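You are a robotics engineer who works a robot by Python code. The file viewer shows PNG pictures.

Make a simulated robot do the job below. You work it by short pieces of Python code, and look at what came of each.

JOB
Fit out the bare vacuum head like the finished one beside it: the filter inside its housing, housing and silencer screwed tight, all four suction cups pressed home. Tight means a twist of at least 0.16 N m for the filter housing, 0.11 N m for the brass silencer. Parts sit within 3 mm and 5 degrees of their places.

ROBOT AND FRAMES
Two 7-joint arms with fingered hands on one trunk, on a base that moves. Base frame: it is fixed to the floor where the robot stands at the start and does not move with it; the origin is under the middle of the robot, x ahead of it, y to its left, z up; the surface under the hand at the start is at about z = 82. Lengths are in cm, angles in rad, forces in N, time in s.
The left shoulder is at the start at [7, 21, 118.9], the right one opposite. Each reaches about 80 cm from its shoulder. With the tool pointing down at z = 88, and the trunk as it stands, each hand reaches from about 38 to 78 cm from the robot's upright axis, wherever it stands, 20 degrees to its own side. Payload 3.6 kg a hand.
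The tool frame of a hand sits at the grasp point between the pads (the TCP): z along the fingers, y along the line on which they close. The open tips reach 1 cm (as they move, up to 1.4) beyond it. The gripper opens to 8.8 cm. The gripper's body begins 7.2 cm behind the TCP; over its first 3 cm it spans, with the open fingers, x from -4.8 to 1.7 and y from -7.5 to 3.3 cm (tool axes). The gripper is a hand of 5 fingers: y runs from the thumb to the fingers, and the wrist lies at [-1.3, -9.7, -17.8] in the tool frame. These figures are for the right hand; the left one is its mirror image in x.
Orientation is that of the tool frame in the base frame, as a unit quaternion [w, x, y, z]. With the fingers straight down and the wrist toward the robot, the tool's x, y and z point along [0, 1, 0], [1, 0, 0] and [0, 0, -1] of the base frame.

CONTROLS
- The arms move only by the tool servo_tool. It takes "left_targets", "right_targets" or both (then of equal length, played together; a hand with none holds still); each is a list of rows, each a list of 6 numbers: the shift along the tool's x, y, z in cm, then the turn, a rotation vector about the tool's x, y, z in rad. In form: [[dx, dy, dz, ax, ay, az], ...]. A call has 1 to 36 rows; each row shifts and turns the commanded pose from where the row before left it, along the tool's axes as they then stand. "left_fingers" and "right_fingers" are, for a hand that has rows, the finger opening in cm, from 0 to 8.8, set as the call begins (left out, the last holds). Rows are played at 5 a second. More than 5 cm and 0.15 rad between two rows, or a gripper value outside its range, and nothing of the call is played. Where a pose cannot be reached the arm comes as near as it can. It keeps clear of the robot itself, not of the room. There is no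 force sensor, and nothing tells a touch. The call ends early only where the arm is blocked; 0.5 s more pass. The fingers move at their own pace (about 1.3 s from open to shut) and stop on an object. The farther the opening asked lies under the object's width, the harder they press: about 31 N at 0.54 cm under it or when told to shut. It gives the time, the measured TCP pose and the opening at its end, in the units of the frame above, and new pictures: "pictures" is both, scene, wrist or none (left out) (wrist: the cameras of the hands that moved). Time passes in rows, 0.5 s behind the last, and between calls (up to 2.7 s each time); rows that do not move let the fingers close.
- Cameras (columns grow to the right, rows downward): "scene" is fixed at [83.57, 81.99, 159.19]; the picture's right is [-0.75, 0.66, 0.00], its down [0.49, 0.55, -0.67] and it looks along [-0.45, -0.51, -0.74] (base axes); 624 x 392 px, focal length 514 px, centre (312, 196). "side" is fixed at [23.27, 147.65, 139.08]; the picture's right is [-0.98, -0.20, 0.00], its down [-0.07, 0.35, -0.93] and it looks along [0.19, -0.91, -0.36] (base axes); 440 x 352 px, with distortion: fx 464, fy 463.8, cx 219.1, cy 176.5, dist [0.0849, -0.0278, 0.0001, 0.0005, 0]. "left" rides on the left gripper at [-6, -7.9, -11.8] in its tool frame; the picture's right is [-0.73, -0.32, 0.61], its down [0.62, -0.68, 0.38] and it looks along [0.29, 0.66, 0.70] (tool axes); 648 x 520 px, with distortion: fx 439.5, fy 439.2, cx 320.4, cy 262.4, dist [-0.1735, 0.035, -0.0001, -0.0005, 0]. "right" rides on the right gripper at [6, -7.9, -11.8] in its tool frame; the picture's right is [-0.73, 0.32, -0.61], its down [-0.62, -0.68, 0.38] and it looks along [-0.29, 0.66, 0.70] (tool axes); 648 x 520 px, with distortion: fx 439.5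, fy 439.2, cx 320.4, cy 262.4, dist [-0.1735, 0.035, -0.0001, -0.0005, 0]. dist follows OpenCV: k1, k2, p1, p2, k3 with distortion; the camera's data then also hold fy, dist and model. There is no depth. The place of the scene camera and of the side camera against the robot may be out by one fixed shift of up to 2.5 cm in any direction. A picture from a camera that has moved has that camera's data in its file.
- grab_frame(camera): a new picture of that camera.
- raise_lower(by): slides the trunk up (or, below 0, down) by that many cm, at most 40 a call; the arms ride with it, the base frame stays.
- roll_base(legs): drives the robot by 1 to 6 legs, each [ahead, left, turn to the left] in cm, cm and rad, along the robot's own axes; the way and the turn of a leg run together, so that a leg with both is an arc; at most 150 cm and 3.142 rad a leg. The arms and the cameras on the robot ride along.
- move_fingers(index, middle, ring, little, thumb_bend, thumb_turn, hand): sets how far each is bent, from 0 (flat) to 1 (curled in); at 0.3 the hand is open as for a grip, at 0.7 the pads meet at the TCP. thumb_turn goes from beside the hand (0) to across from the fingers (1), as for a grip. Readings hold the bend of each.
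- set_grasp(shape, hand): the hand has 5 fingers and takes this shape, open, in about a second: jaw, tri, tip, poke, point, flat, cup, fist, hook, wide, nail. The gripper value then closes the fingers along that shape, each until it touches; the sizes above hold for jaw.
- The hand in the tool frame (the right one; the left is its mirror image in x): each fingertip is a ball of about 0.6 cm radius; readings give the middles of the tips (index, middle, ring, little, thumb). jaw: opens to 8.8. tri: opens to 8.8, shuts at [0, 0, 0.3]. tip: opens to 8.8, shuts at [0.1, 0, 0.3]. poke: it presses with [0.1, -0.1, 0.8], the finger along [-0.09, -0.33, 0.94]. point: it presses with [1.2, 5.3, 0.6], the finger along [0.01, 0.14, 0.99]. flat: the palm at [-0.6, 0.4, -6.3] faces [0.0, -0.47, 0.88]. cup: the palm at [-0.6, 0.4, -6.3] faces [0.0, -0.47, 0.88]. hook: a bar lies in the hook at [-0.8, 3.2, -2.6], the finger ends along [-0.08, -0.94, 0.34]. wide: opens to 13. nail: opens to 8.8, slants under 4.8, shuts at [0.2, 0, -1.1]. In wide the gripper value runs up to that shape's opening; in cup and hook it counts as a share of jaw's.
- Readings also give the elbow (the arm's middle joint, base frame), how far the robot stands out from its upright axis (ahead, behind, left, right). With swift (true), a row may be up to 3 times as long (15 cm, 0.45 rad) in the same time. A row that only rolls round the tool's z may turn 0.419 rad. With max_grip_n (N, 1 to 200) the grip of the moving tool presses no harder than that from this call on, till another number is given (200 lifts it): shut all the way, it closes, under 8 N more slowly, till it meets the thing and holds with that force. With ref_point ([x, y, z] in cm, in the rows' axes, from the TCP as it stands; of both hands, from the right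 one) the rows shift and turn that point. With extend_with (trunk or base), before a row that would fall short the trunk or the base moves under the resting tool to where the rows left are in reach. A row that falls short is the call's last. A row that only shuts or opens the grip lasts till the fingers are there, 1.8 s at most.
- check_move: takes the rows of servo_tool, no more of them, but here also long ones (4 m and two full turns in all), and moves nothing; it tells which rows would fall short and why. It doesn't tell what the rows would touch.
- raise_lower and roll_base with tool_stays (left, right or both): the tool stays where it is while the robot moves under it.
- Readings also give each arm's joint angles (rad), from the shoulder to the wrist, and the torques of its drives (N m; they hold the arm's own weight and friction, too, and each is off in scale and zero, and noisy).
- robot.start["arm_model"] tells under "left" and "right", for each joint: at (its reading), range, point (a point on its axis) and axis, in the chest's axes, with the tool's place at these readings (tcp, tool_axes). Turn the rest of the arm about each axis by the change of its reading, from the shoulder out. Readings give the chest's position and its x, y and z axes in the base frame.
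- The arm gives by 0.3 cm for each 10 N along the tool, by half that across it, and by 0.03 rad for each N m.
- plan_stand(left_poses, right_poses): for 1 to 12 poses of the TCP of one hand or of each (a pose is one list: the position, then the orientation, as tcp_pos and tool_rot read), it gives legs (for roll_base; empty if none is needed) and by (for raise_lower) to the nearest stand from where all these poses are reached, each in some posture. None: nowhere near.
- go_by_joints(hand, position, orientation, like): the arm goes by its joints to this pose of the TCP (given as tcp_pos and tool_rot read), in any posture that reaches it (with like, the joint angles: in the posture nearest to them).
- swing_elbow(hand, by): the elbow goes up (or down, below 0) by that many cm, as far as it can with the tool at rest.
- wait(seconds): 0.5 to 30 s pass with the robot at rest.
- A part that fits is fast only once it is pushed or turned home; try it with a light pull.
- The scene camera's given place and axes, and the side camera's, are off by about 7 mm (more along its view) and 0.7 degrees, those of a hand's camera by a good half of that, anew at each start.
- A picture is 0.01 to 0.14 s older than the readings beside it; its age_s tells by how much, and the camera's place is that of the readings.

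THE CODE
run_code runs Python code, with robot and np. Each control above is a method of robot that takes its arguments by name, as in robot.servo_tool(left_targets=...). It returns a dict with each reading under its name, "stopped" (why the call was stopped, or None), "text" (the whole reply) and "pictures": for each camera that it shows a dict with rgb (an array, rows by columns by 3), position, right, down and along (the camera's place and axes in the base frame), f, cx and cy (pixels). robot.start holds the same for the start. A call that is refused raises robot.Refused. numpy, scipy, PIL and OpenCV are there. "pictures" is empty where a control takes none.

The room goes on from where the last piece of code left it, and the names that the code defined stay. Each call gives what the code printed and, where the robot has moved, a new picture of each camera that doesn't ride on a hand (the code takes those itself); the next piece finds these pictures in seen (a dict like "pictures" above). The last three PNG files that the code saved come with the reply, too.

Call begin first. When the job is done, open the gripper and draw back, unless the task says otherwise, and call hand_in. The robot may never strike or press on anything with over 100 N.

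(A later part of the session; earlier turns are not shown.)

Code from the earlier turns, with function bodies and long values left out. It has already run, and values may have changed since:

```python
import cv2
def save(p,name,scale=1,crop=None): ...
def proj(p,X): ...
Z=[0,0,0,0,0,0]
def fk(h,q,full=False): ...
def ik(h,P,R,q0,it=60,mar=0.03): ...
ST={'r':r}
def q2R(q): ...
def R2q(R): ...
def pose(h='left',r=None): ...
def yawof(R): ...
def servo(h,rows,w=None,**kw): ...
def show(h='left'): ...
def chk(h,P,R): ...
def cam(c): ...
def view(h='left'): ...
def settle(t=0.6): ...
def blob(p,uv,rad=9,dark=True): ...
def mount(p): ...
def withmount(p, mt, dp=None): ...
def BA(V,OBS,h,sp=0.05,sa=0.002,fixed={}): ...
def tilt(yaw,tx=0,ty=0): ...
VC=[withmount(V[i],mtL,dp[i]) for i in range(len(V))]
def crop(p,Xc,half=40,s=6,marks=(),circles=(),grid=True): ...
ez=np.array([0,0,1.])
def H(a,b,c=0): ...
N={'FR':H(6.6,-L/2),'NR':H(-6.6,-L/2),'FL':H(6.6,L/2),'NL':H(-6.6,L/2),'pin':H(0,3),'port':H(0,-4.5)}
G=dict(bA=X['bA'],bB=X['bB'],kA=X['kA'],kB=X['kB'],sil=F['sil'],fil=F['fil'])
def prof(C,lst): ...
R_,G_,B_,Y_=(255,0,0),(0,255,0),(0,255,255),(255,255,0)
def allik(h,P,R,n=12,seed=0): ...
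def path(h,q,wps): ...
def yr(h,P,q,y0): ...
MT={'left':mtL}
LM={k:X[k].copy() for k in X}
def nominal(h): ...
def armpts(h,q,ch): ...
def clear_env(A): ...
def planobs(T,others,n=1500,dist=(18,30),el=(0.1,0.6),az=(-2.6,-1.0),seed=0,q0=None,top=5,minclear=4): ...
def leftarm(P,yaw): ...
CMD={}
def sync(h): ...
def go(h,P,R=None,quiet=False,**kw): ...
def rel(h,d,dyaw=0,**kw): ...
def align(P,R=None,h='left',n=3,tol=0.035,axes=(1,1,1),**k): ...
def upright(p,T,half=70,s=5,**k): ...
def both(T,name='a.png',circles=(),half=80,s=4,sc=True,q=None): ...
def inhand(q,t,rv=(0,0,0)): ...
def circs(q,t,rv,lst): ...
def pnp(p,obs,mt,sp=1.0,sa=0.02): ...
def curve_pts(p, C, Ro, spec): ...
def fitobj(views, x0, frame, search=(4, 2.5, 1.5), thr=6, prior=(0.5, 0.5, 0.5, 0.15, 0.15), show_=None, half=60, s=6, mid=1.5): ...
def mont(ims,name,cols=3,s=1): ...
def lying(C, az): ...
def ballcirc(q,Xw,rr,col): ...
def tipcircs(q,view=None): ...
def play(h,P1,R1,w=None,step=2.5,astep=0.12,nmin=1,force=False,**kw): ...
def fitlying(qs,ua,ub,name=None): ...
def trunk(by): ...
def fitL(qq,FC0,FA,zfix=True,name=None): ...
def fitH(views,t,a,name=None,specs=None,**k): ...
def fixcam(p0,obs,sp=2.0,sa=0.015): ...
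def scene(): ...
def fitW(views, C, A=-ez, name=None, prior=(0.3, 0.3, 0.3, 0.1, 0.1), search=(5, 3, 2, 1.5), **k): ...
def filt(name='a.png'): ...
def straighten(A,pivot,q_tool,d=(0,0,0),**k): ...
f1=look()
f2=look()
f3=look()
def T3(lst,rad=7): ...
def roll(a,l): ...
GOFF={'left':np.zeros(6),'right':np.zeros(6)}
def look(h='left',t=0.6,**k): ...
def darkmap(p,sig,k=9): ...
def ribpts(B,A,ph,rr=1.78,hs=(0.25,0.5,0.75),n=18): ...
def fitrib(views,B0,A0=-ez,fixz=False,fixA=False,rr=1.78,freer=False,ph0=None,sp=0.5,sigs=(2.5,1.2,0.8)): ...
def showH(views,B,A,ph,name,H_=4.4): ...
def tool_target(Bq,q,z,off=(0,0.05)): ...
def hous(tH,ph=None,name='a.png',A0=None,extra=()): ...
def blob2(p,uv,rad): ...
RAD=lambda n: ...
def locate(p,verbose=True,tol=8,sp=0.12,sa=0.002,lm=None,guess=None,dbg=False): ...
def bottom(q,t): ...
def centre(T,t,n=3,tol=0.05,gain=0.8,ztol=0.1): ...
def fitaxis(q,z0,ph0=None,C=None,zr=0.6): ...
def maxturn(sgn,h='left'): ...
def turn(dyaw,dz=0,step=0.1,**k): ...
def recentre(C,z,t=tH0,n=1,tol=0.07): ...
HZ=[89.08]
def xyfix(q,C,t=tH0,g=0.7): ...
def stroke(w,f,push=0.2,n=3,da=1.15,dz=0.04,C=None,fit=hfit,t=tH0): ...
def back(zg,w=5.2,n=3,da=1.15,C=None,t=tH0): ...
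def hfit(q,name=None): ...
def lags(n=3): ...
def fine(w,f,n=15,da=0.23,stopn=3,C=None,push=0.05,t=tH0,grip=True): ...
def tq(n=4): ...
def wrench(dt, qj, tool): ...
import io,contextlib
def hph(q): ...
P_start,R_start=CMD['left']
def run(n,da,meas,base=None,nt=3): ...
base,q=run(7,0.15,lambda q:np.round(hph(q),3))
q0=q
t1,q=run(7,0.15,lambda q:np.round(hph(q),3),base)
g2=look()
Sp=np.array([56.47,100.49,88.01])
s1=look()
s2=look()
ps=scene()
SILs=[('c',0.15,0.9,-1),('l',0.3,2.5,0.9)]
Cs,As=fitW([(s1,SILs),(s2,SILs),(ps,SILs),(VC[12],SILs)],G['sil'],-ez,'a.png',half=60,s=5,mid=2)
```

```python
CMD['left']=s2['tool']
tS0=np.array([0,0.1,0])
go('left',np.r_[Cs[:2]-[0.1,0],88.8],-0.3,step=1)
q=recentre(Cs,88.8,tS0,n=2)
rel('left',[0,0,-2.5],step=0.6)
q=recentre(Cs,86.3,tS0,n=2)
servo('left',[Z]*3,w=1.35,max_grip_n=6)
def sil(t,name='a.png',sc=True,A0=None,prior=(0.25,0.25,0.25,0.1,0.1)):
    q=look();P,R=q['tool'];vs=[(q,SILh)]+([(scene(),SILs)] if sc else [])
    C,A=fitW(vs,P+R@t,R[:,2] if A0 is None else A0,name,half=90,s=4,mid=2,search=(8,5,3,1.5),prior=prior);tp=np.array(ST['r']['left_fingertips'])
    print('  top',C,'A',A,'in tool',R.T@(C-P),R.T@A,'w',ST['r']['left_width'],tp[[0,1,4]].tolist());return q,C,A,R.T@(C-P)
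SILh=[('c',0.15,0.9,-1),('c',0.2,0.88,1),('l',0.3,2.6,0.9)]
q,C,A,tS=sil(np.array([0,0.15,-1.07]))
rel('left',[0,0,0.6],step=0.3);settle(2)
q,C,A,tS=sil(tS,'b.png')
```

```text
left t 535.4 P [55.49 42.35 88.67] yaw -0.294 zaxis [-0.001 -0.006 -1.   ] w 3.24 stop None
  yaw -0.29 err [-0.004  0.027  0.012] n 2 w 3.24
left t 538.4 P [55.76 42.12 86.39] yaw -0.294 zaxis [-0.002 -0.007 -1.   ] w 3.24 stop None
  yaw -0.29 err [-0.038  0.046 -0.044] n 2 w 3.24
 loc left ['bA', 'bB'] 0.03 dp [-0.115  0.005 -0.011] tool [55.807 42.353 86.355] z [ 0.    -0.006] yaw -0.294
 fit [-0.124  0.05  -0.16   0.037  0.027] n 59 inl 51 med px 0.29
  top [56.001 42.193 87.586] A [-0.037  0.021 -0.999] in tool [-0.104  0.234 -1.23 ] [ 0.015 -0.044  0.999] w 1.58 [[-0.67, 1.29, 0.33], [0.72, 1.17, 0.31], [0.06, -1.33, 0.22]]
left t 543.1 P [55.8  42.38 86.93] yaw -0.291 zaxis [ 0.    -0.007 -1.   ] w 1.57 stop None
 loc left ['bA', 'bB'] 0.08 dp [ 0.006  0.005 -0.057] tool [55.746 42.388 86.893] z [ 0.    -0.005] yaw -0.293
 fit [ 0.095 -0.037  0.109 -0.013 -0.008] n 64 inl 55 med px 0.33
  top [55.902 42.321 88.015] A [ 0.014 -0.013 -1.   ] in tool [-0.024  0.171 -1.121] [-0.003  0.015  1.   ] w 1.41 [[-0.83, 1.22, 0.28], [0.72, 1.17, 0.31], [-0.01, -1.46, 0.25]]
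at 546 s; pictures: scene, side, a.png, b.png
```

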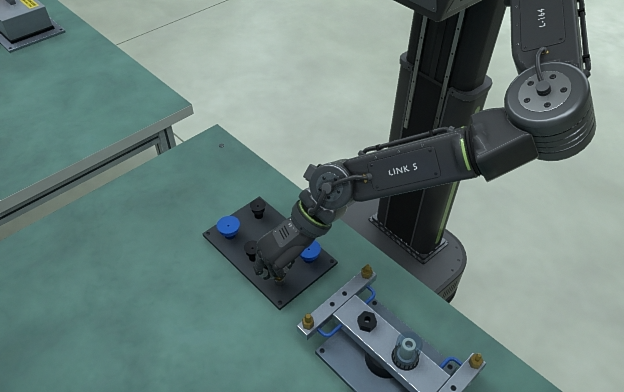

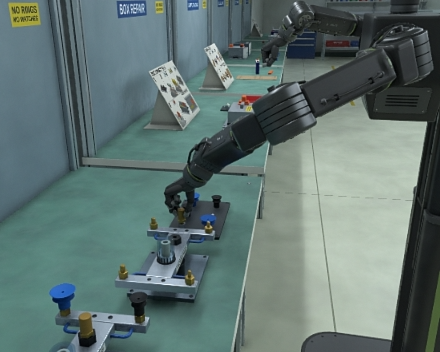

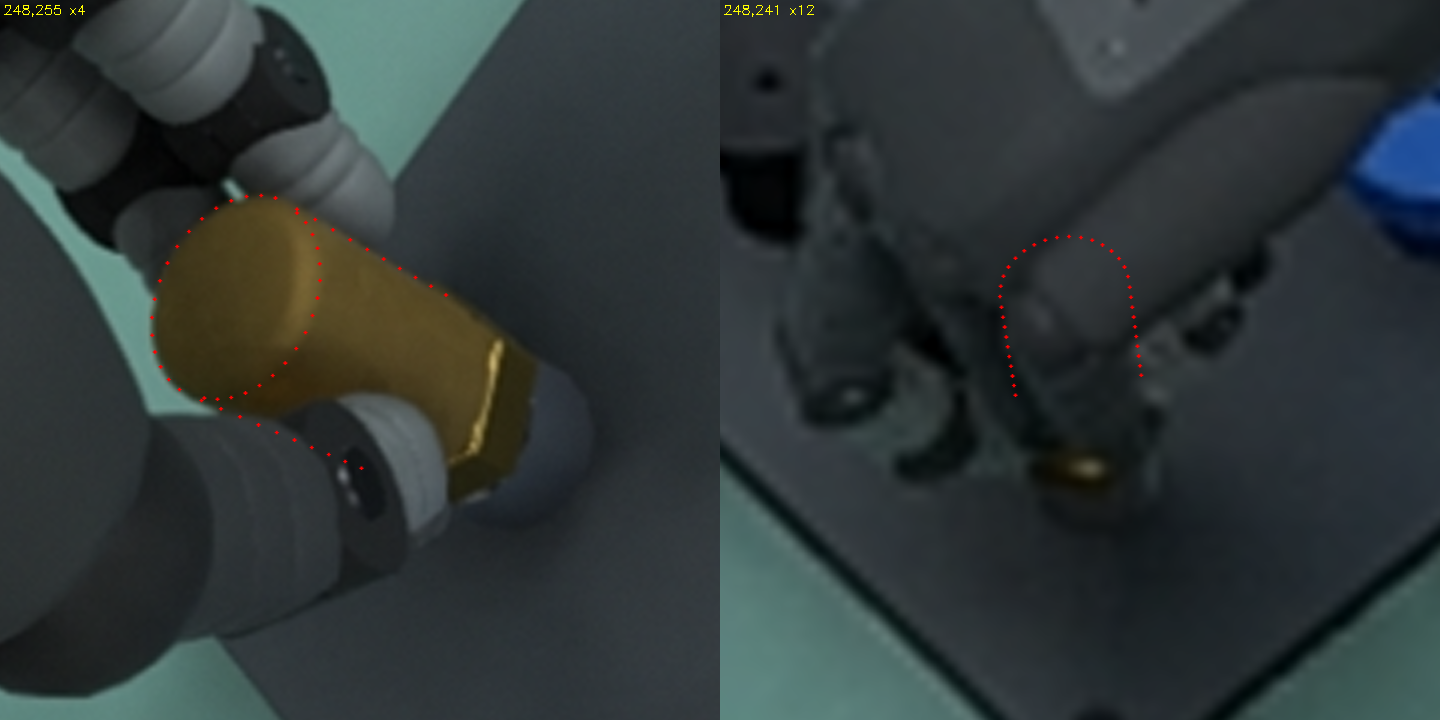

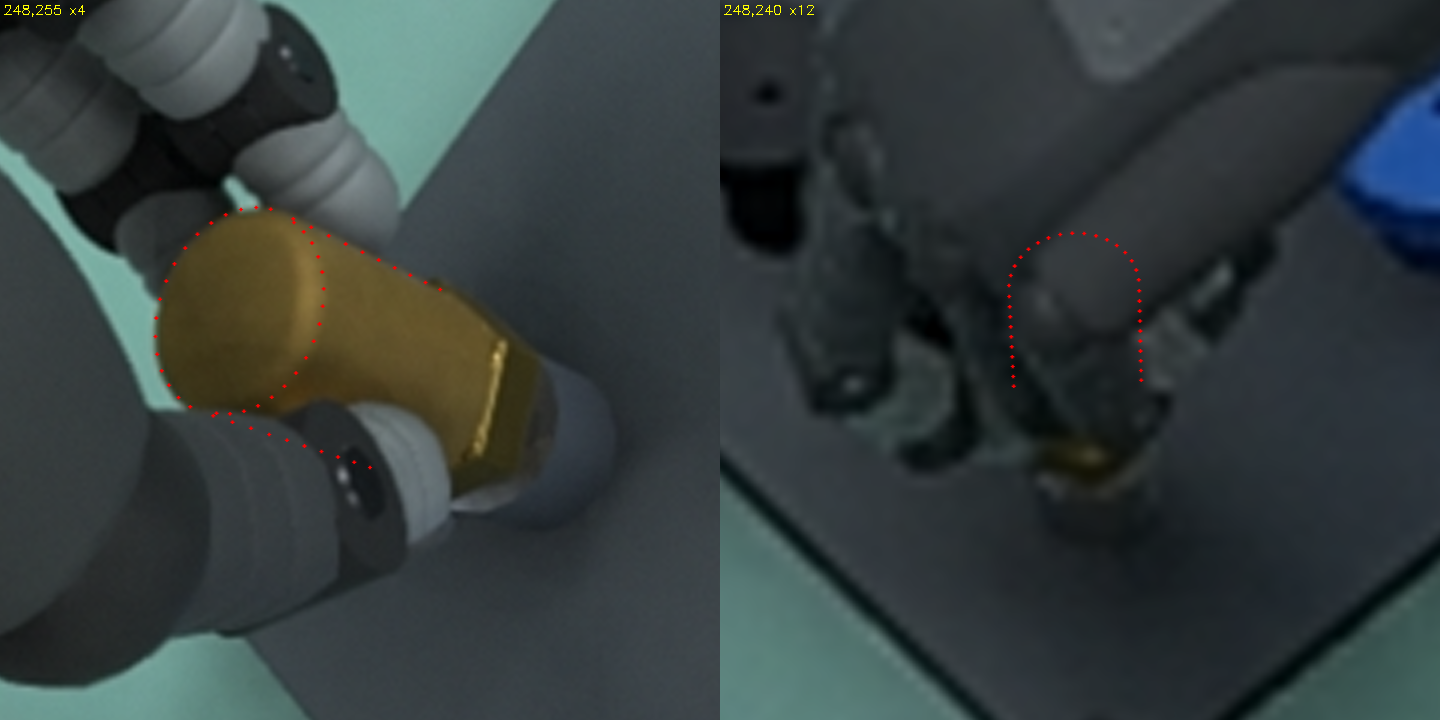

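```python
settle(3);q,C,A,tS=sil(tS,'b.png',sc=False)
ob=planobs([52.4,59.7,90],[leftarm([52.5,59.7,92],-0.3),leftarm([52.5,59.7,92],0.3),leftarm([55.8,42.4,87],-0.3),leftarm([54,50,97],-0.3)],el=(0.05,0.35),az=(-2.3,-1.3),dist=(20,38),n=7000,q0=[1.24,0.65,-1.93,1.16,-0.04,1.14,-1.44],top=8,minclear=3.5)
```

```text
loc left ['bA', 'bB'] 0.10 dp [ 0.005  0.004 -0.056] tool [55.745 42.387 86.894] z [ 0.    -0.005] yaw -0.294
 fit [-0.106 -0.068 -0.135  0.044  0.026] n 42 inl 40 med px 0.18
  top [55.833 42.215 88.151] A [-0.044  0.021 -0.999] in tool [-0.145  0.137 -1.256] [ 0.012 -0.05   0.999] w 1.32 [[-0.8, 1.22, 0.33], [0.73, 1.22, 0.25], [0.01, -1.38, 0.16]]
P [36.622 46.541 97.008] z [0.399 0.652 0.645] q [ 0.36  0.12 -1.29  1.43 -0.03  0.28 -2.34] uv [111.  96.] d,e,a [31.13  0.07 -2.04] clear [4.5 4.7] C [38.327 32.033 92.306]
P [37.716 48.958 91.262] z [0.556 0.763 0.33 ] q [ 0.42  0.05 -1.42  1.44 -0.42 -0.29 -1.94] uv [106. 279.] d,e,a [30.53  0.09 -2.12] clear [3.6 6.7] C [36.584 33.714 92.622]
P [38.854 45.727 91.907] z [0.484 0.773 0.41 ] q [ 0.42  0.15 -1.35  1.47 -0.26 -0.07 -2.11] uv [132. 257.] d,e,a [32.31  0.06 -2.  ] clear [4.  5.3] C [38.953 30.381 91.911]
P [37.574 42.982 90.697] z [0.531 0.822 0.205] q [ 0.69  0.27 -1.64  1.63 -0.12 -0.21 -1.73] uv [ 93. 342.] d,e,a [34.92  0.05 -1.98] clear [3.9 5.7] C [38.516 27.709 91.874]
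P [37.498 45.096 94.405] z [0.677 0.729 0.101] q [ 0.67  0.24 -1.56  1.69  0.07 -0.23 -1.51] uv [ 95. 333.] d,e,a [33.87  0.09 -2.06] clear [5.9 4.2] C [36.685 29.842 92.935]
P [37.71  46.172 93.699] z [0.181 0.846 0.501] q [ 0.55  0.17 -1.45  1.42 -0.23  0.13 -2.3 ] uv [119. 150.] d,e,a [31.01  0.14 -1.95] clear [4.7 4.6] C [40.978 31.187 94.248]
P [37.798 48.636 94.516] z [0.329 0.813 0.481] q [ 0.46  0.09 -1.38  1.44 -0.33 -0.04 -2.21] uv [129. 162.] d,e,a [29.89  0.16 -2.04] clear [3.8 4. ] C [39.142 33.353 94.858]
P [37.23  50.916 91.565] z [0.449 0.835 0.318] q [ 0.55 -0.01 -1.58  1.41 -0.54 -0.44 -1.93] uv [102. 233.] d,e,a [29.2   0.18 -2.17] clear [3.6 5.3] C [36.094 36.028 95.114]
at 549 s; pictures: scene, side, b.png
```

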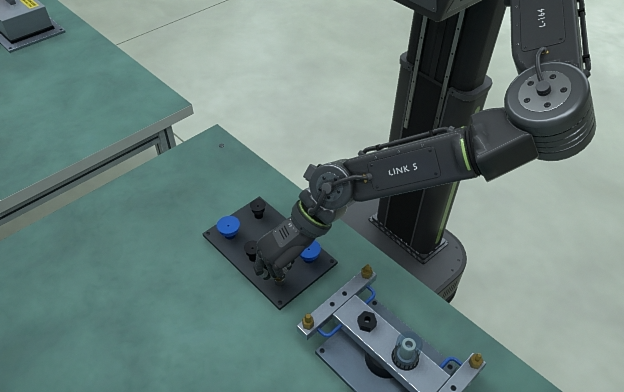

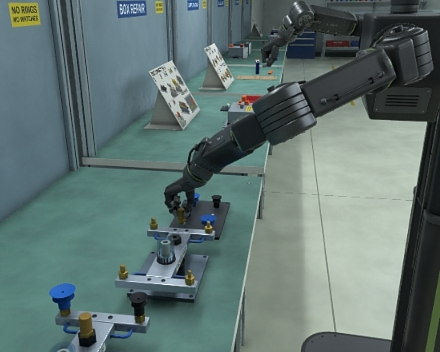

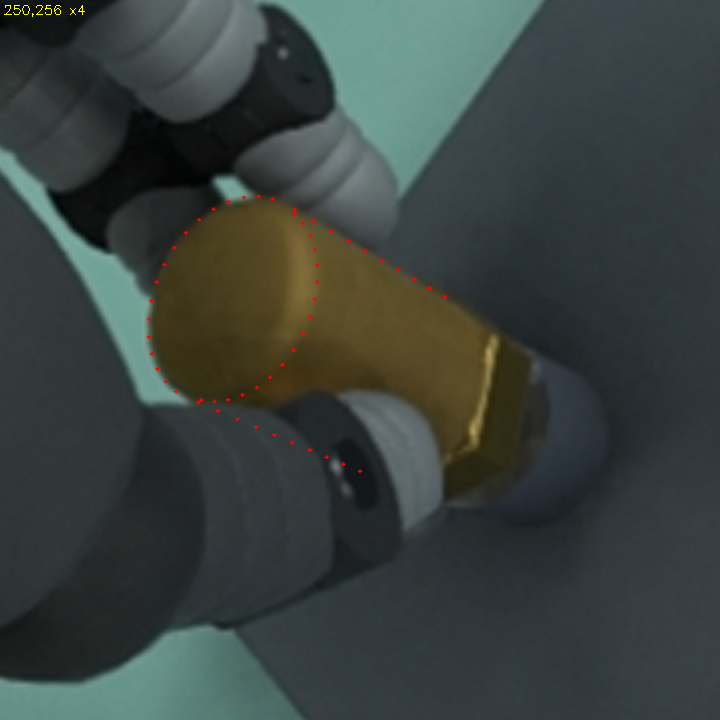

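```python
o=ob[5];OP=o
Pw=o[1]+[-2,-24,6];ch=np.array(ST['r']['chest position'])
qt,ok=ik('right',Pw-ch,o[2],o[3],100);print(qt,ok)
if not ok:
    Pw=o[1]+[0,-16,4];qt,ok=ik('right',Pw-ch,o[2],o[3],100);print(qt,ok)
assert ok
ST['r']=robot.go_by_joints(hand='right',position=Pw.tolist(),orientation=R2q(o[2]),like=qt.tolist());show('right');print(ST['r']['right_joint angles'],ST['r']['right_elbow'])
CMD['right']=(Pw,o[2]);print(chk('right',o[1],o[2])[:300])
q,C,A,tS=sil(tS,'b.png',sc=False);save(cam('right'),'a.png')
```

```text
[ 0.524  0.96  -1.37   2.01  -0.166  0.327 -2.255] True
right t 551.6 P [35.71 22.37 99.7 ] yaw 1.470 zaxis [0.18  0.845 0.503] w 0.02 stop None
[0.454, 0.96, -1.292, 2.018, -0.272, 0.337, -2.168] [16.74, -20.86, 110.37]
every row is in reach
right fingertips at the last pose, as now bent (base frame): [[37.3, 41.5, 91.5], [36.1, 41.7, 91.8], [34.7, 41.5, 91.8], [33.7, 41.4, 91.7], [39.2, 45.0, 91.5]]
 loc left ['bA', 'bB'] 0.05 dp [-0.07  -0.02   0.008] tool [55.754 42.443 86.871] z [-0.001 -0.007] yaw -0.294
 fit [0.048 0.075 0.086 0.035 0.007] n 43 inl 41 med px 0.22
  top [55.919 42.32  88.041] A [-0.036 -0.    -0.999] in tool [-0.078  0.195 -1.169] [-0.004 -0.035  0.999] w 1.31 [[-0.65, 1.17, 0.42], [0.73, 1.22, 0.25], [0.02, -1.38, 0.21]]
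at 552 s; pictures: scene, side, b.png, a.png
```

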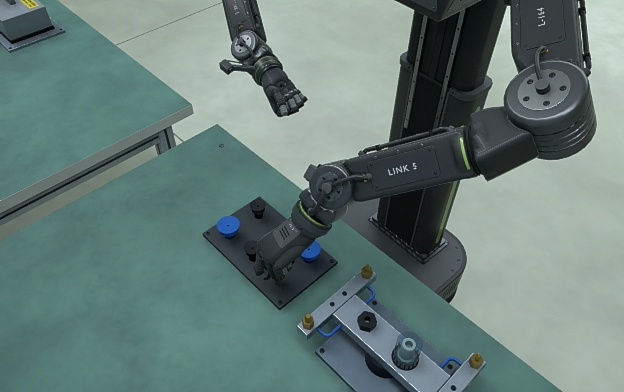

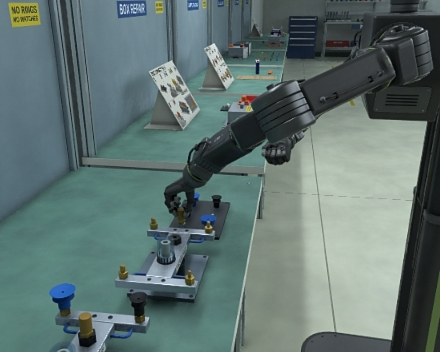

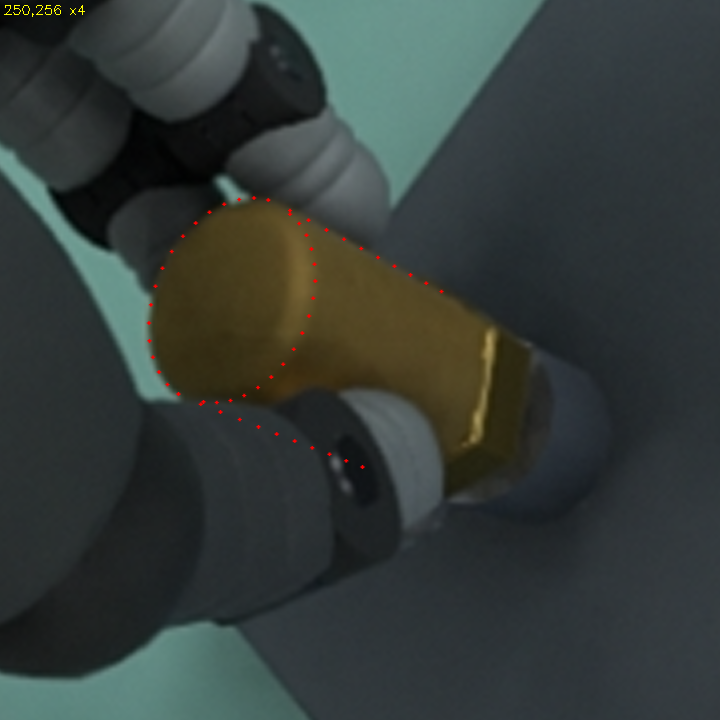

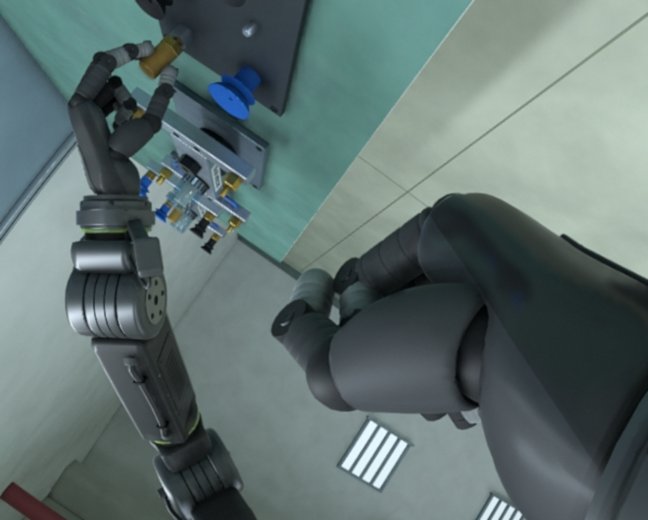

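```python
rel('left',[0,0,1.5],step=0.4)
q,C,A,tS=sil(tS,'b.png',sc=False)
assert ST['r']['left_width']>1.1
rel('left',[0,0,5.8],step=1.2)
go('left',np.r_[N['port'][:2]-[0.2,0],94.2],-0.3,step=1.5)
go('right',OP[1]+[0,-8,1.5],step=2.5);go('right',OP[1],step=1.5)
q,C,A,tS=sil(tS,'b.png',sc=False)
pR=cam('right');qr=withmount(pR,MT['right']);im=np.array(pR['rgb']).copy()
for Xn in list(LM.values())+[N[k]+2.45*ez for k in('FR','NR','FL','NL')]+[N['port']+1.3*ez]:
    u=proj(qr,Xn);cv2.circle(im,(int(round(u[0])),int(round(u[1]))),1,(255,0,0),-1)
save(im,'a.png',4,(0,0,320,300))
```

```text
left t 553.7 P [55.88 42.57 88.39] yaw -0.294 zaxis [ 0.    -0.007 -1.   ] w 1.36 stop None
 loc left ['bA', 'bB'] 0.11 dp [-0.065 -0.058 -0.083] tool [55.826 42.467 88.381] z [ 0.001 -0.007] yaw -0.294
 fit [-0.043 -0.146 -0.028  0.027  0.008] n 38 inl 33 med px 0.16
  top [55.842 42.301 89.58 ] A [-0.025  0.001 -1.   ] in tool [-0.162  0.067 -1.198] [-0.    -0.028  1.   ] w 1.32 [[-0.77, 1.3, 0.4], [0.71, 1.29, 0.34], [-0.02, -1.39, 0.28]]
left t 556.0 P [55.5  42.58 94.15] yaw -0.294 zaxis [ 0.    -0.007 -1.   ] w 1.34 stop None
left t 559.6 P [52.24 59.72 94.14] yaw -0.294 zaxis [ 0.    -0.007 -1.   ] w 1.34 stop None
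right t 562.2 P [37.7  37.97 94.99] yaw 1.467 zaxis [0.181 0.847 0.499] w 0.02 stop None
right t 563.9 P [37.79 45.95 93.7 ] yaw 1.467 zaxis [0.181 0.846 0.501] w 0.02 stop None
 loc left ['h1', 'h2', 'kB'] 0.18 dp [-0.018 -0.046  0.011] tool [52.219 59.742 94.094] z [-0.002 -0.008] yaw -0.297
 fit [ 0.024 -0.014 -0.018  0.06  -0.006] n 37 inl 30 med px 0.18
  top [52.224 59.602 95.311] A [-0.062 -0.014 -0.998] in tool [-0.143  0.047 -1.215] [-0.023 -0.056  0.998] w 1.34 [[-0.77, 1.3, 0.4], [0.7, 1.15, 0.38], [-0.09, -1.52, 0.35]]
at 564 s; pictures: scene, side, b.png, a.png
```

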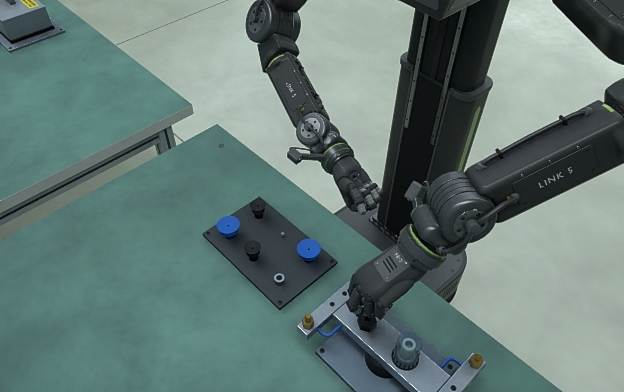

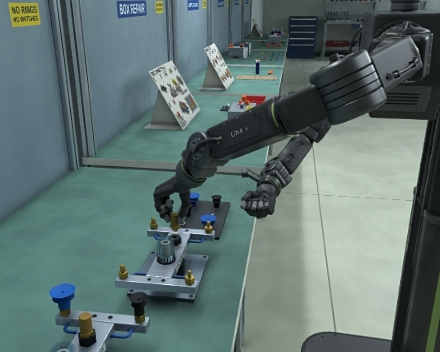

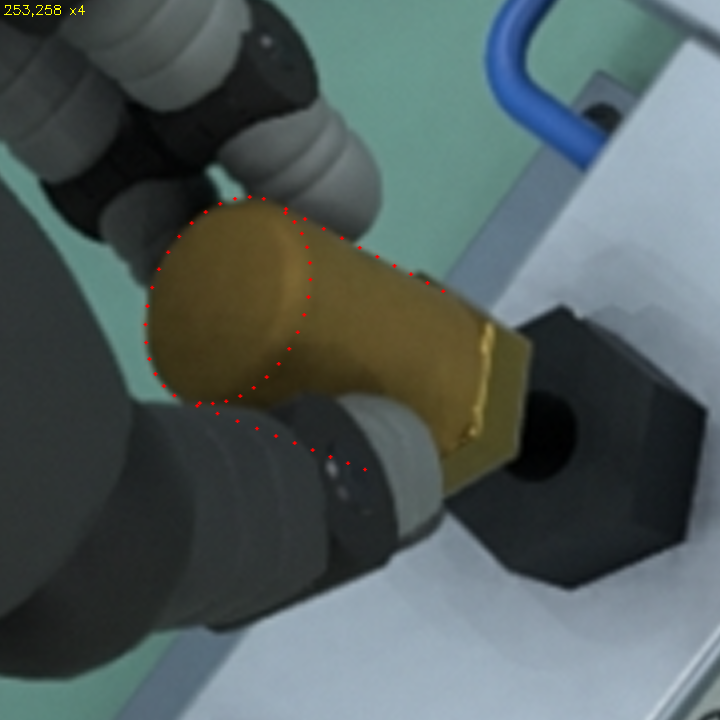

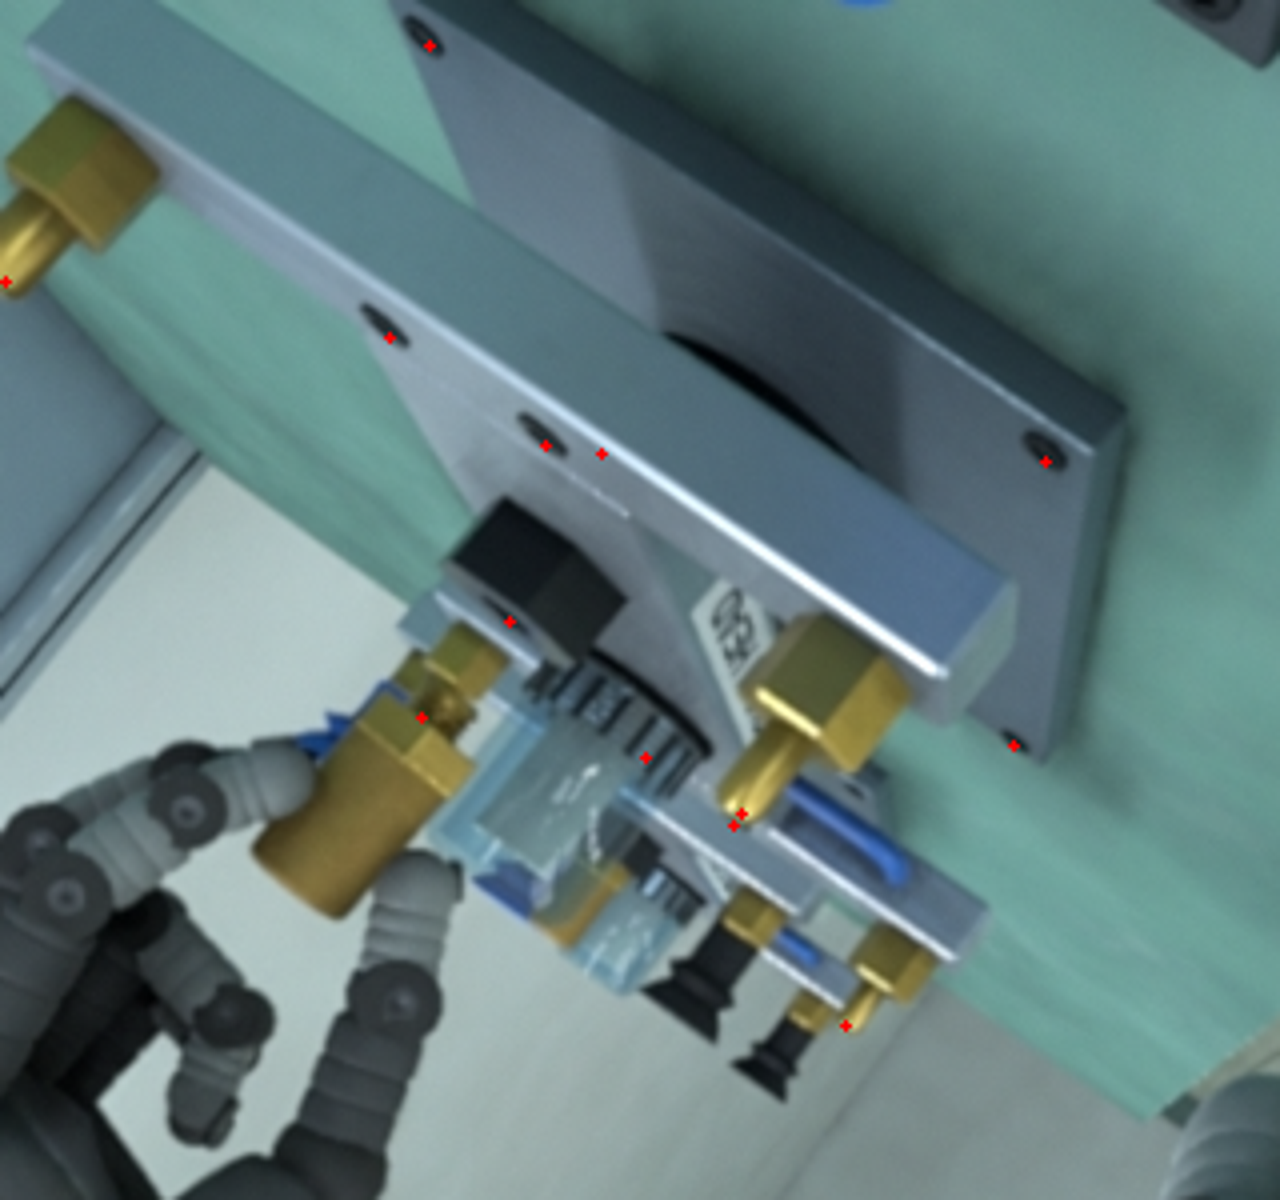

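```python
def rightcam(fixed=None,tol=6):
    p=cam('right');return locate(p,sp=0.4,sa=0.006,tol=tol,guess=GOFF['right'],verbose=False)
cl={'h1':(385,326),'h2':(542,434),'b1':(422,36),'b2':(1045,451)}
obs=[]
for n,uv in cl.items():
    uv=(np.array(uv)+.5)/4-.5;b=blob2(pR,uv,9);print(n,uv,b);obs.append((LM[n],b[0] if b is not None and np.linalg.norm(b[0]-uv)<1.2 else uv))
obs.append((LM['b4'],(np.array([1014,741])+.5)/4-.5))
qr=pnp(pR,obs,MT['right'],0.4,0.006)
RC={k:qr[k] for k in('position','right','down','along')}
def rcam():
    p=cam('right');p.update(RC);return p
SILr=[('c',0.05,0.85,-1),('l',0.3,2.7,0.9)]
def sil2(t,name='a.png',A0=None):
    q=look(verbose=False);qr=rcam();P,R=q['tool']
    C,A=fitW([(q,SILh),(qr,SILr)],P+R@t,R[:,2] if A0 is None else A0,None,search=(5,3,1.5),prior=(0.25,0.25,0.25,0.1,0.1))
    x=np.cross([1,0,0],A);x/=np.linalg.norm(x);Ro=np.c_[x,np.cross(A,x),A]
    cc=[(C+0.15*A,0.9,R_,Ro),(C+3.5*A,0.95,R_,Ro),(C+4.3*A,0.45,G_,Ro),(N['port']+1.3*ez,0.51,B_)]
    mont([crop(q,C+2*A,90,4,circles=cc),upright(qr,C+3*A,45,8,circles=cc)],name)
    print('  top',C-N['port'],'A',A,'tip',C+4.3*A-N['port'],'in tool',R.T@(C-P),R.T@A,'w',ST['r']['left_width']);return q,C,A,R.T@(C-P)
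q,C,A,tS=sil2(tS)
```

```text
h1 [95.875 81.125] (array([95.64 , 80.892]), 52.375, 0.9900940595086251)
h2 [135.125 108.125] (array([135.4  , 108.433]), 57.25, 0.9855949922089898)
b1 [105.125   8.625] (array([105.46 ,   8.539]), 58.90625, 0.9949448297286024)
b2 [260.875 112.375] (array([260.921, 112.077]), 72.375, 0.991654514729058)
pnp [-0.059  0.234  0.116 -0.002  0.004 -0.001] res [ 0.14  0.04 -0.22 -0.06  0.02  0.    0.09  0.07 -0.04 -0.07]
 fit [ 0.076  0.173  0.179  0.061 -0.025] n 66 inl 54 med px 0.37
  top [-0.082 -0.02   7.092] A [-0.063 -0.034 -0.997] tip [-0.351 -0.165  2.803] in tool [-0.02   0.19  -1.037] [-0.042 -0.051  0.998] w 1.34
at 565 s; pictures: scene, side, a.png
```

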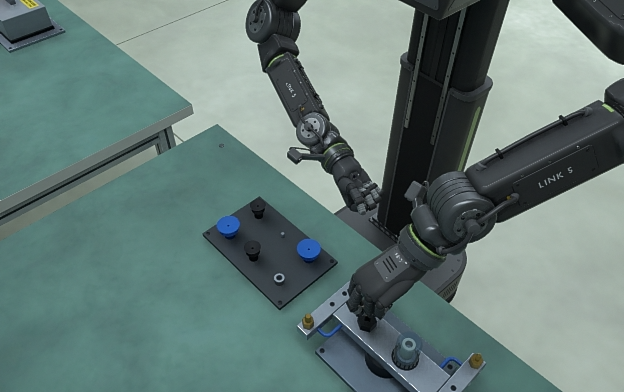

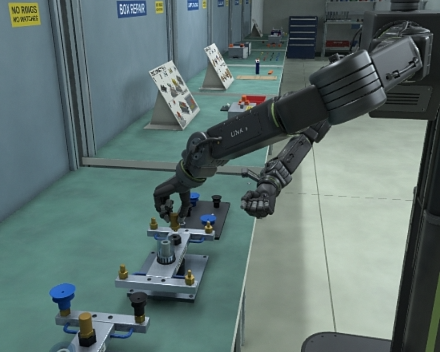

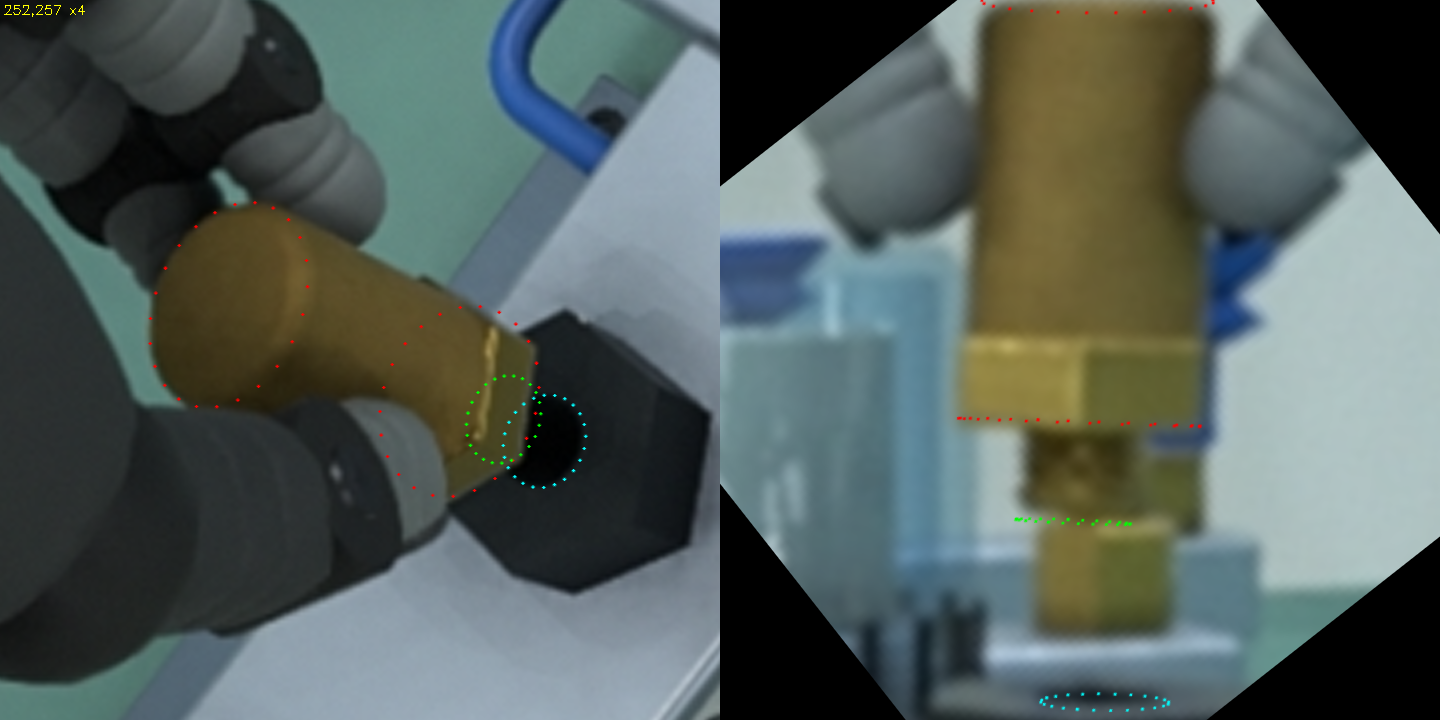

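```python
def sil2(t,name='a.png',A0=None):
    q=look(verbose=False);qr=rcam();P,R=q['tool']
    C,A=fitW([(q,SILh),(qr,SILr+[('l',1.9,2.75,0.9),('l',0.3,0.7,0.9)])],P+R@t,R[:,2] if A0 is None else A0,None,search=(5,3,1.5),prior=(0.25,0.25,0.25,0.1,0.1))
    x=np.cross([1,0,0],A);x/=np.linalg.norm(x);Ro=np.c_[x,np.cross(A,x),A]
    cc=[(C+0.15*A,0.9,R_,Ro),(C+3.55*A,0.95,R_,Ro),(C+4.28*A,0.45,G_,Ro),(N['port']+1.3*ez,0.51,B_)]
    mont([crop(q,C+2*A,90,4,circles=cc),upright(qr,C+2.6*A,52,7,circles=cc)],name)
    print('  top',C-N['port'],'A',A,'tip',C+4.28*A-N['port'],'in tool',R.T@(C-P),R.T@A,'w',ST['r']['left_width']);return q,C,A,R.T@(C-P)
tip=C+4.28*A;A7=A*[.7,.7,1]
straighten(A7/np.linalg.norm(A7),tip,q['tool'][0],N['port']+[0,0,2.1]-tip,step=0.4)
q,C,A,tS=sil2(tS,'a.png',-ez)
tip=C+4.28*A
rel('left',N['port']+[0,0,1.55]-tip,step=0.3)
q,C,A,tS=sil2(tS,'b.png',A)
```

```text
left t 565.9 P [52.39 59.69 93.43] yaw -0.296 zaxis [ 0.042  0.014 -0.999] w 1.34 stop None
 fit [ 0.028  0.051  0.059  0.019 -0.023] n 105 inl 97 med px 0.35
  top [0.033 0.063 6.312] A [-0.019 -0.023 -1.   ] tip [-0.05  -0.036  2.034] in tool [ 0.02   0.228 -0.975] [-0.05  -0.049  0.998] w 1.34
left t 567.4 P [52.31 59.64 92.94] yaw -0.296 zaxis [ 0.042  0.014 -0.999] w 1.34 stop None
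 fit [ 0.026  0.041  0.024  0.018 -0.021] n 107 inl 98 med px 0.42
  top [ 0.1   -0.066  5.797] A [-0.037 -0.044 -0.998] tip [-0.058 -0.253  1.524] in tool [ 0.056  0.259 -0.948] [-0.077 -0.061  0.995] w 1.34
at 568 s; pictures: scene, side, a.png, b.png
```

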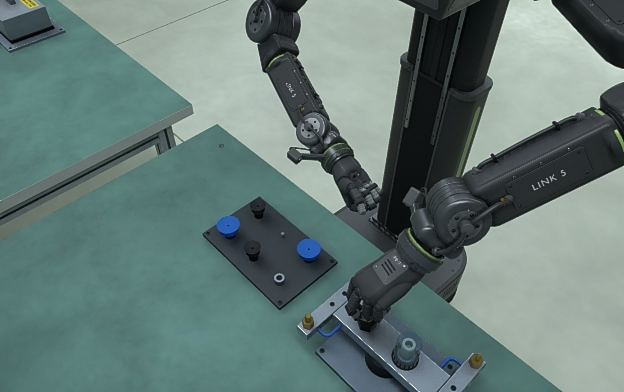

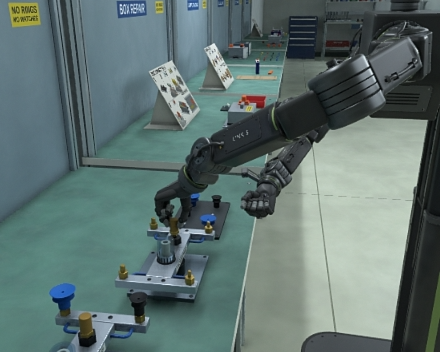

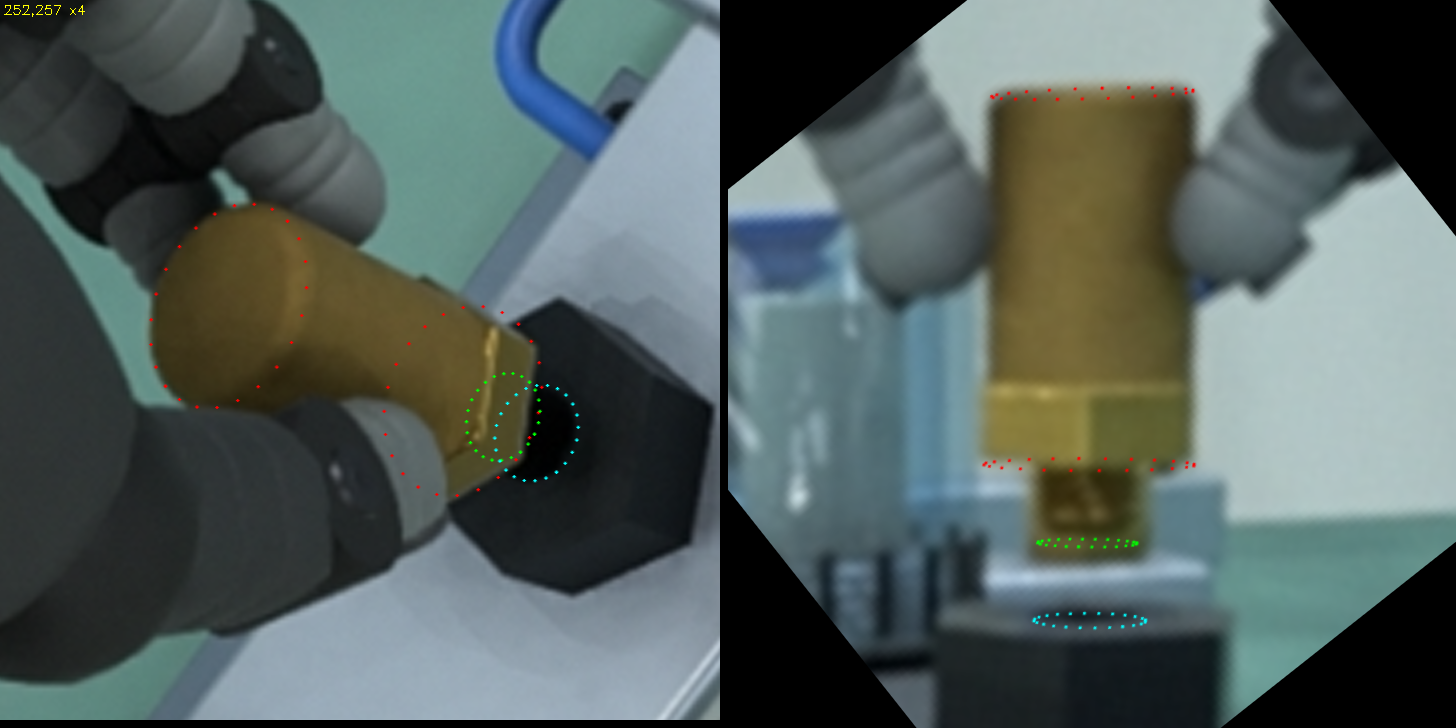

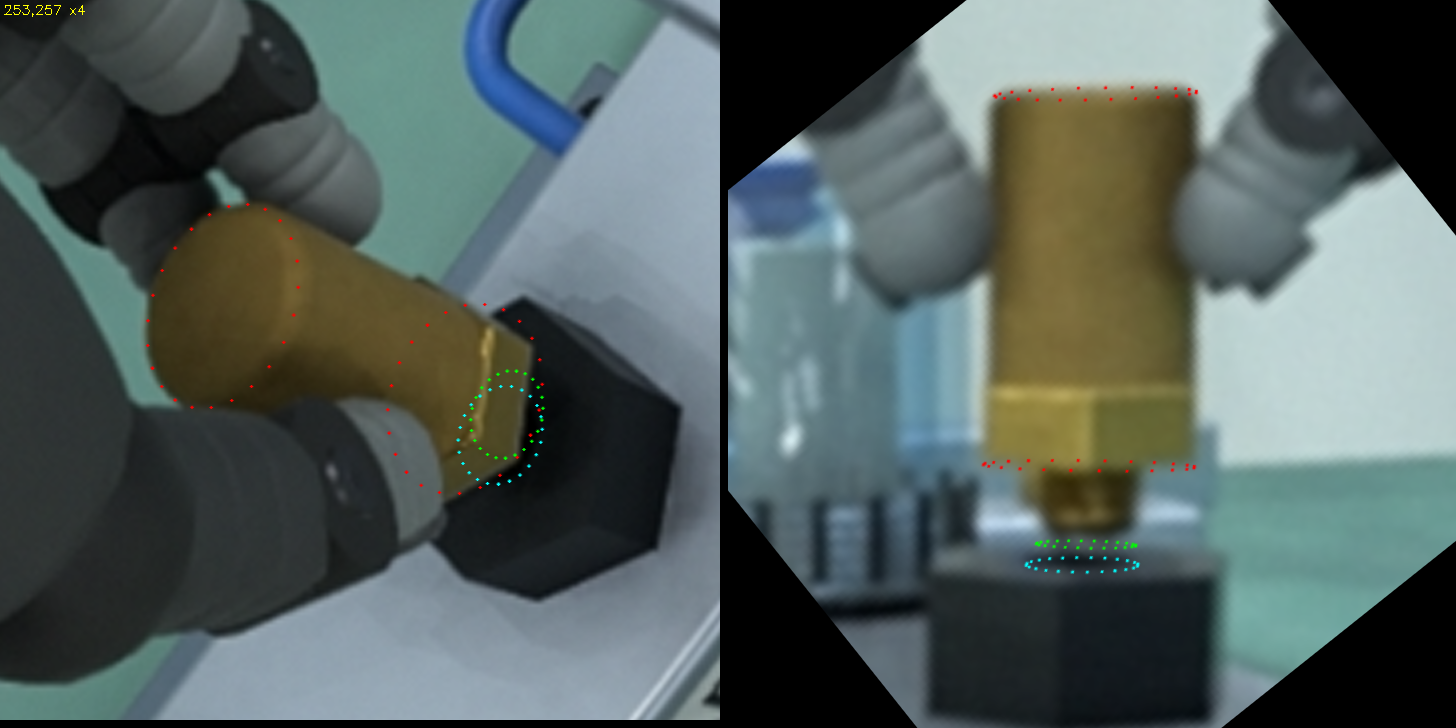

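```python
_curve_pts=curve_pts;HEX={'ph':np.radians(-112)}
def curve_pts(p,C,Ro,spec):
    if spec[0]!='h': return _curve_pts(p,C,Ro,spec)
    _,d,af,ks=spec;ax=Ro[:,2];e1=np.array([1,0,0.])-ax*ax[0];e1/=np.linalg.norm(e1);e2=np.cross(-ax,e1);rc=af/np.cos(np.pi/6);P=[];T=[]
    for k in ks:
        a0=HEX['ph']+k*np.pi/3;a1=a0+np.pi/3;v0=rc*(np.cos(a0)*e1+np.sin(a0)*e2);v1=rc*(np.cos(a1)*e1+np.sin(a1)*e2)
        for u in np.linspace(0.15,0.85,7):P.append(C+ax*d+v0*(1-u)+v1*u);T.append((v1-v0)/rc)
    return np.array(P),np.array(T)
qr=rcam();P,R=q['tool']
for ph in (-116,-112,-108):
    HEX['ph']=np.radians(ph)
    C,A=fitW([(q,[('c',0.15,0.9,-1),('l',0.3,2.6,0.9),('h',3.5,0.92,(-2,-1,0))]),(qr,SILr+[('l',1.9,2.75,0.9),('h',3.5,0.92,(-1,0))])],P+R@tS,-ez,'a.png',search=(5,3,1.5),half=75,s=5,mid=2)
    print(ph,'top',C-N['port'],A,'tip',C+4.1*A-N['port'])
```

```text
fit [-0.012  0.021  0.016  0.03  -0.014] n 112 inl 95 med px 0.28
-116 top [ 0.121 -0.078  5.781] [-0.03  -0.014 -0.999] tip [-0.002 -0.134  1.683]
 fit [-0.017  0.015  0.015  0.026 -0.007] n 115 inl 100 med px 0.30
-112 top [ 0.115 -0.083  5.782] [-0.026 -0.007 -1.   ] tip [ 0.009 -0.111  1.683]
 fit [-0.02   0.012  0.012  0.025 -0.005] n 114 inl 95 med px 0.34
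-108 top [ 0.111 -0.086  5.784] [-0.025 -0.005 -1.   ] tip [ 0.009 -0.108  1.686]
at 568 s; pictures: a.png
```

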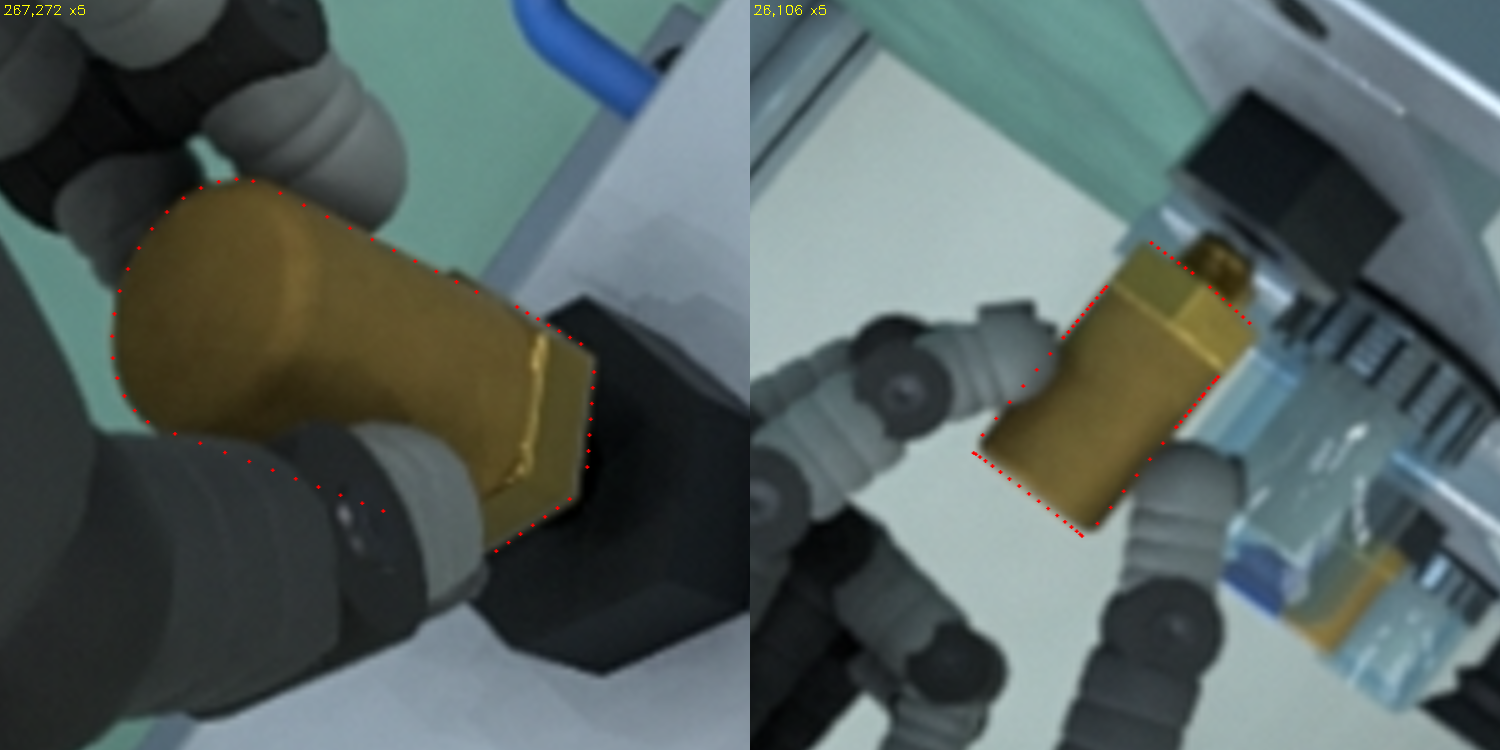

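```python
HEX['ph']=np.radians(-113)
def sil2(t,name='a.png',A0=-ez):
    q=look(verbose=False);qr=rcam();P,R=q['tool']
    C,A=fitW([(q,[('c',0.15,0.9,-1),('l',0.3,2.6,0.9),('h',3.5,0.92,(-2,-1,0))]),(qr,SILr+[('l',1.9,2.75,0.9),('h',3.5,0.92,(-1,0))])],P+R@t,A0,None,search=(5,3,1.5),prior=(0.25,0.25,0.25,0.1,0.1))
    x=np.cross([1,0,0],A);x/=np.linalg.norm(x);Ro=np.c_[x,np.cross(A,x),A]
    cc=[(C+0.15*A,0.9,R_,Ro),(C+3.5*A,0.92,R_,Ro),(C+4.1*A,0.42,G_,Ro),(N['port']+1.3*ez,0.51,B_)]
    mont([crop(q,C+2*A,90,4,circles=cc),upright(qr,C+2.6*A,52,7,circles=cc)],name)
    print('  top',C-N['port'],'A',A,'tip',C+4.1*A-N['port'],'in tool',R.T@(C-P),R.T@A,'w',ST['r']['left_width']);return q,C,A,R.T@(C-P)
tip=C+4.1*A
straighten(A,tip,q['tool'][0],N['port']+[0,0,1.5]-tip,step=0.2)
q,C,A,tS=sil2(tS,'a.png');tip=C+4.1*A;e=N['port']-tip
if np.abs(e[:2]).max()>0.07:
    rel('left',np.r_[e[:2]*0.8,0]);q,C,A,tS=sil2(tS,'a.png');tip=C+4.1*A;e=N['port']-tip
rel('left',np.r_[e[:2]*0.6,-0.3],step=0.1);q,C,A,tS=sil2(tS,'b.png');tip=C+4.1*A;e=N['port']-tip
rel('left',np.r_[e[:2]*0.6,-0.25],step=0.1);q,C,A,tS=sil2(tS,'c.png')
```

```text
left t 568.8 P [52.21 59.78 92.58] yaw -0.297 zaxis [ 0.064  0.025 -0.998] w 1.34 stop None
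 fit [-0.035 -0.025 -0.012 -0.002  0.009] n 115 inl 86 med px 0.33
  top [-0.111  0.016  5.513] A [ 0.002  0.009 -1.   ] tip [-0.101  0.054  1.414] in tool [ 0.016  0.245 -0.962] [-0.032 -0.056  0.998] w 1.34
left t 570.0 P [52.42 59.74 92.6 ] yaw -0.296 zaxis [ 0.062  0.024 -0.998] w 1.34 stop None
 fit [0.022 0.06  0.043 0.009 0.004] n 111 inl 96 med px 0.28
  top [0.042 0.025 5.519] A [-0.009  0.004 -1.   ] tip [0.007 0.04  1.42 ] in tool [ 0.053  0.294 -0.915] [-0.04  -0.065  0.997] w 1.34
left t 571.7 P [52.29 59.72 92.39] yaw -0.296 zaxis [ 0.062  0.024 -0.998] w 1.34 stop None
 fit [-0.001 -0.103 -0.054 -0.005 -0.003] n 112 inl 99 med px 0.35
  top [-0.049 -0.023  5.257] A [ 0.005 -0.003 -1.   ] tip [-0.027 -0.037  1.157] in tool [ 0.024  0.199 -0.976] [-0.042 -0.05   0.998] w 1.39
left t 573.4 P [52.25 59.8  92.16] yaw -0.297 zaxis [ 0.064  0.025 -0.998] w 1.45 stop None
 fit [ 0.007  0.149 -0.132  0.011 -0.013] n 114 inl 98 med px 0.34
  top [0.004 0.032 5.251] A [-0.011 -0.013 -1.   ] tip [-0.043 -0.023  1.152] in tool [ 0.079  0.346 -1.098] [-0.057 -0.062  0.996] w 1.5
at 574 s; pictures: scene, side, a.png, b.png, c.png
```

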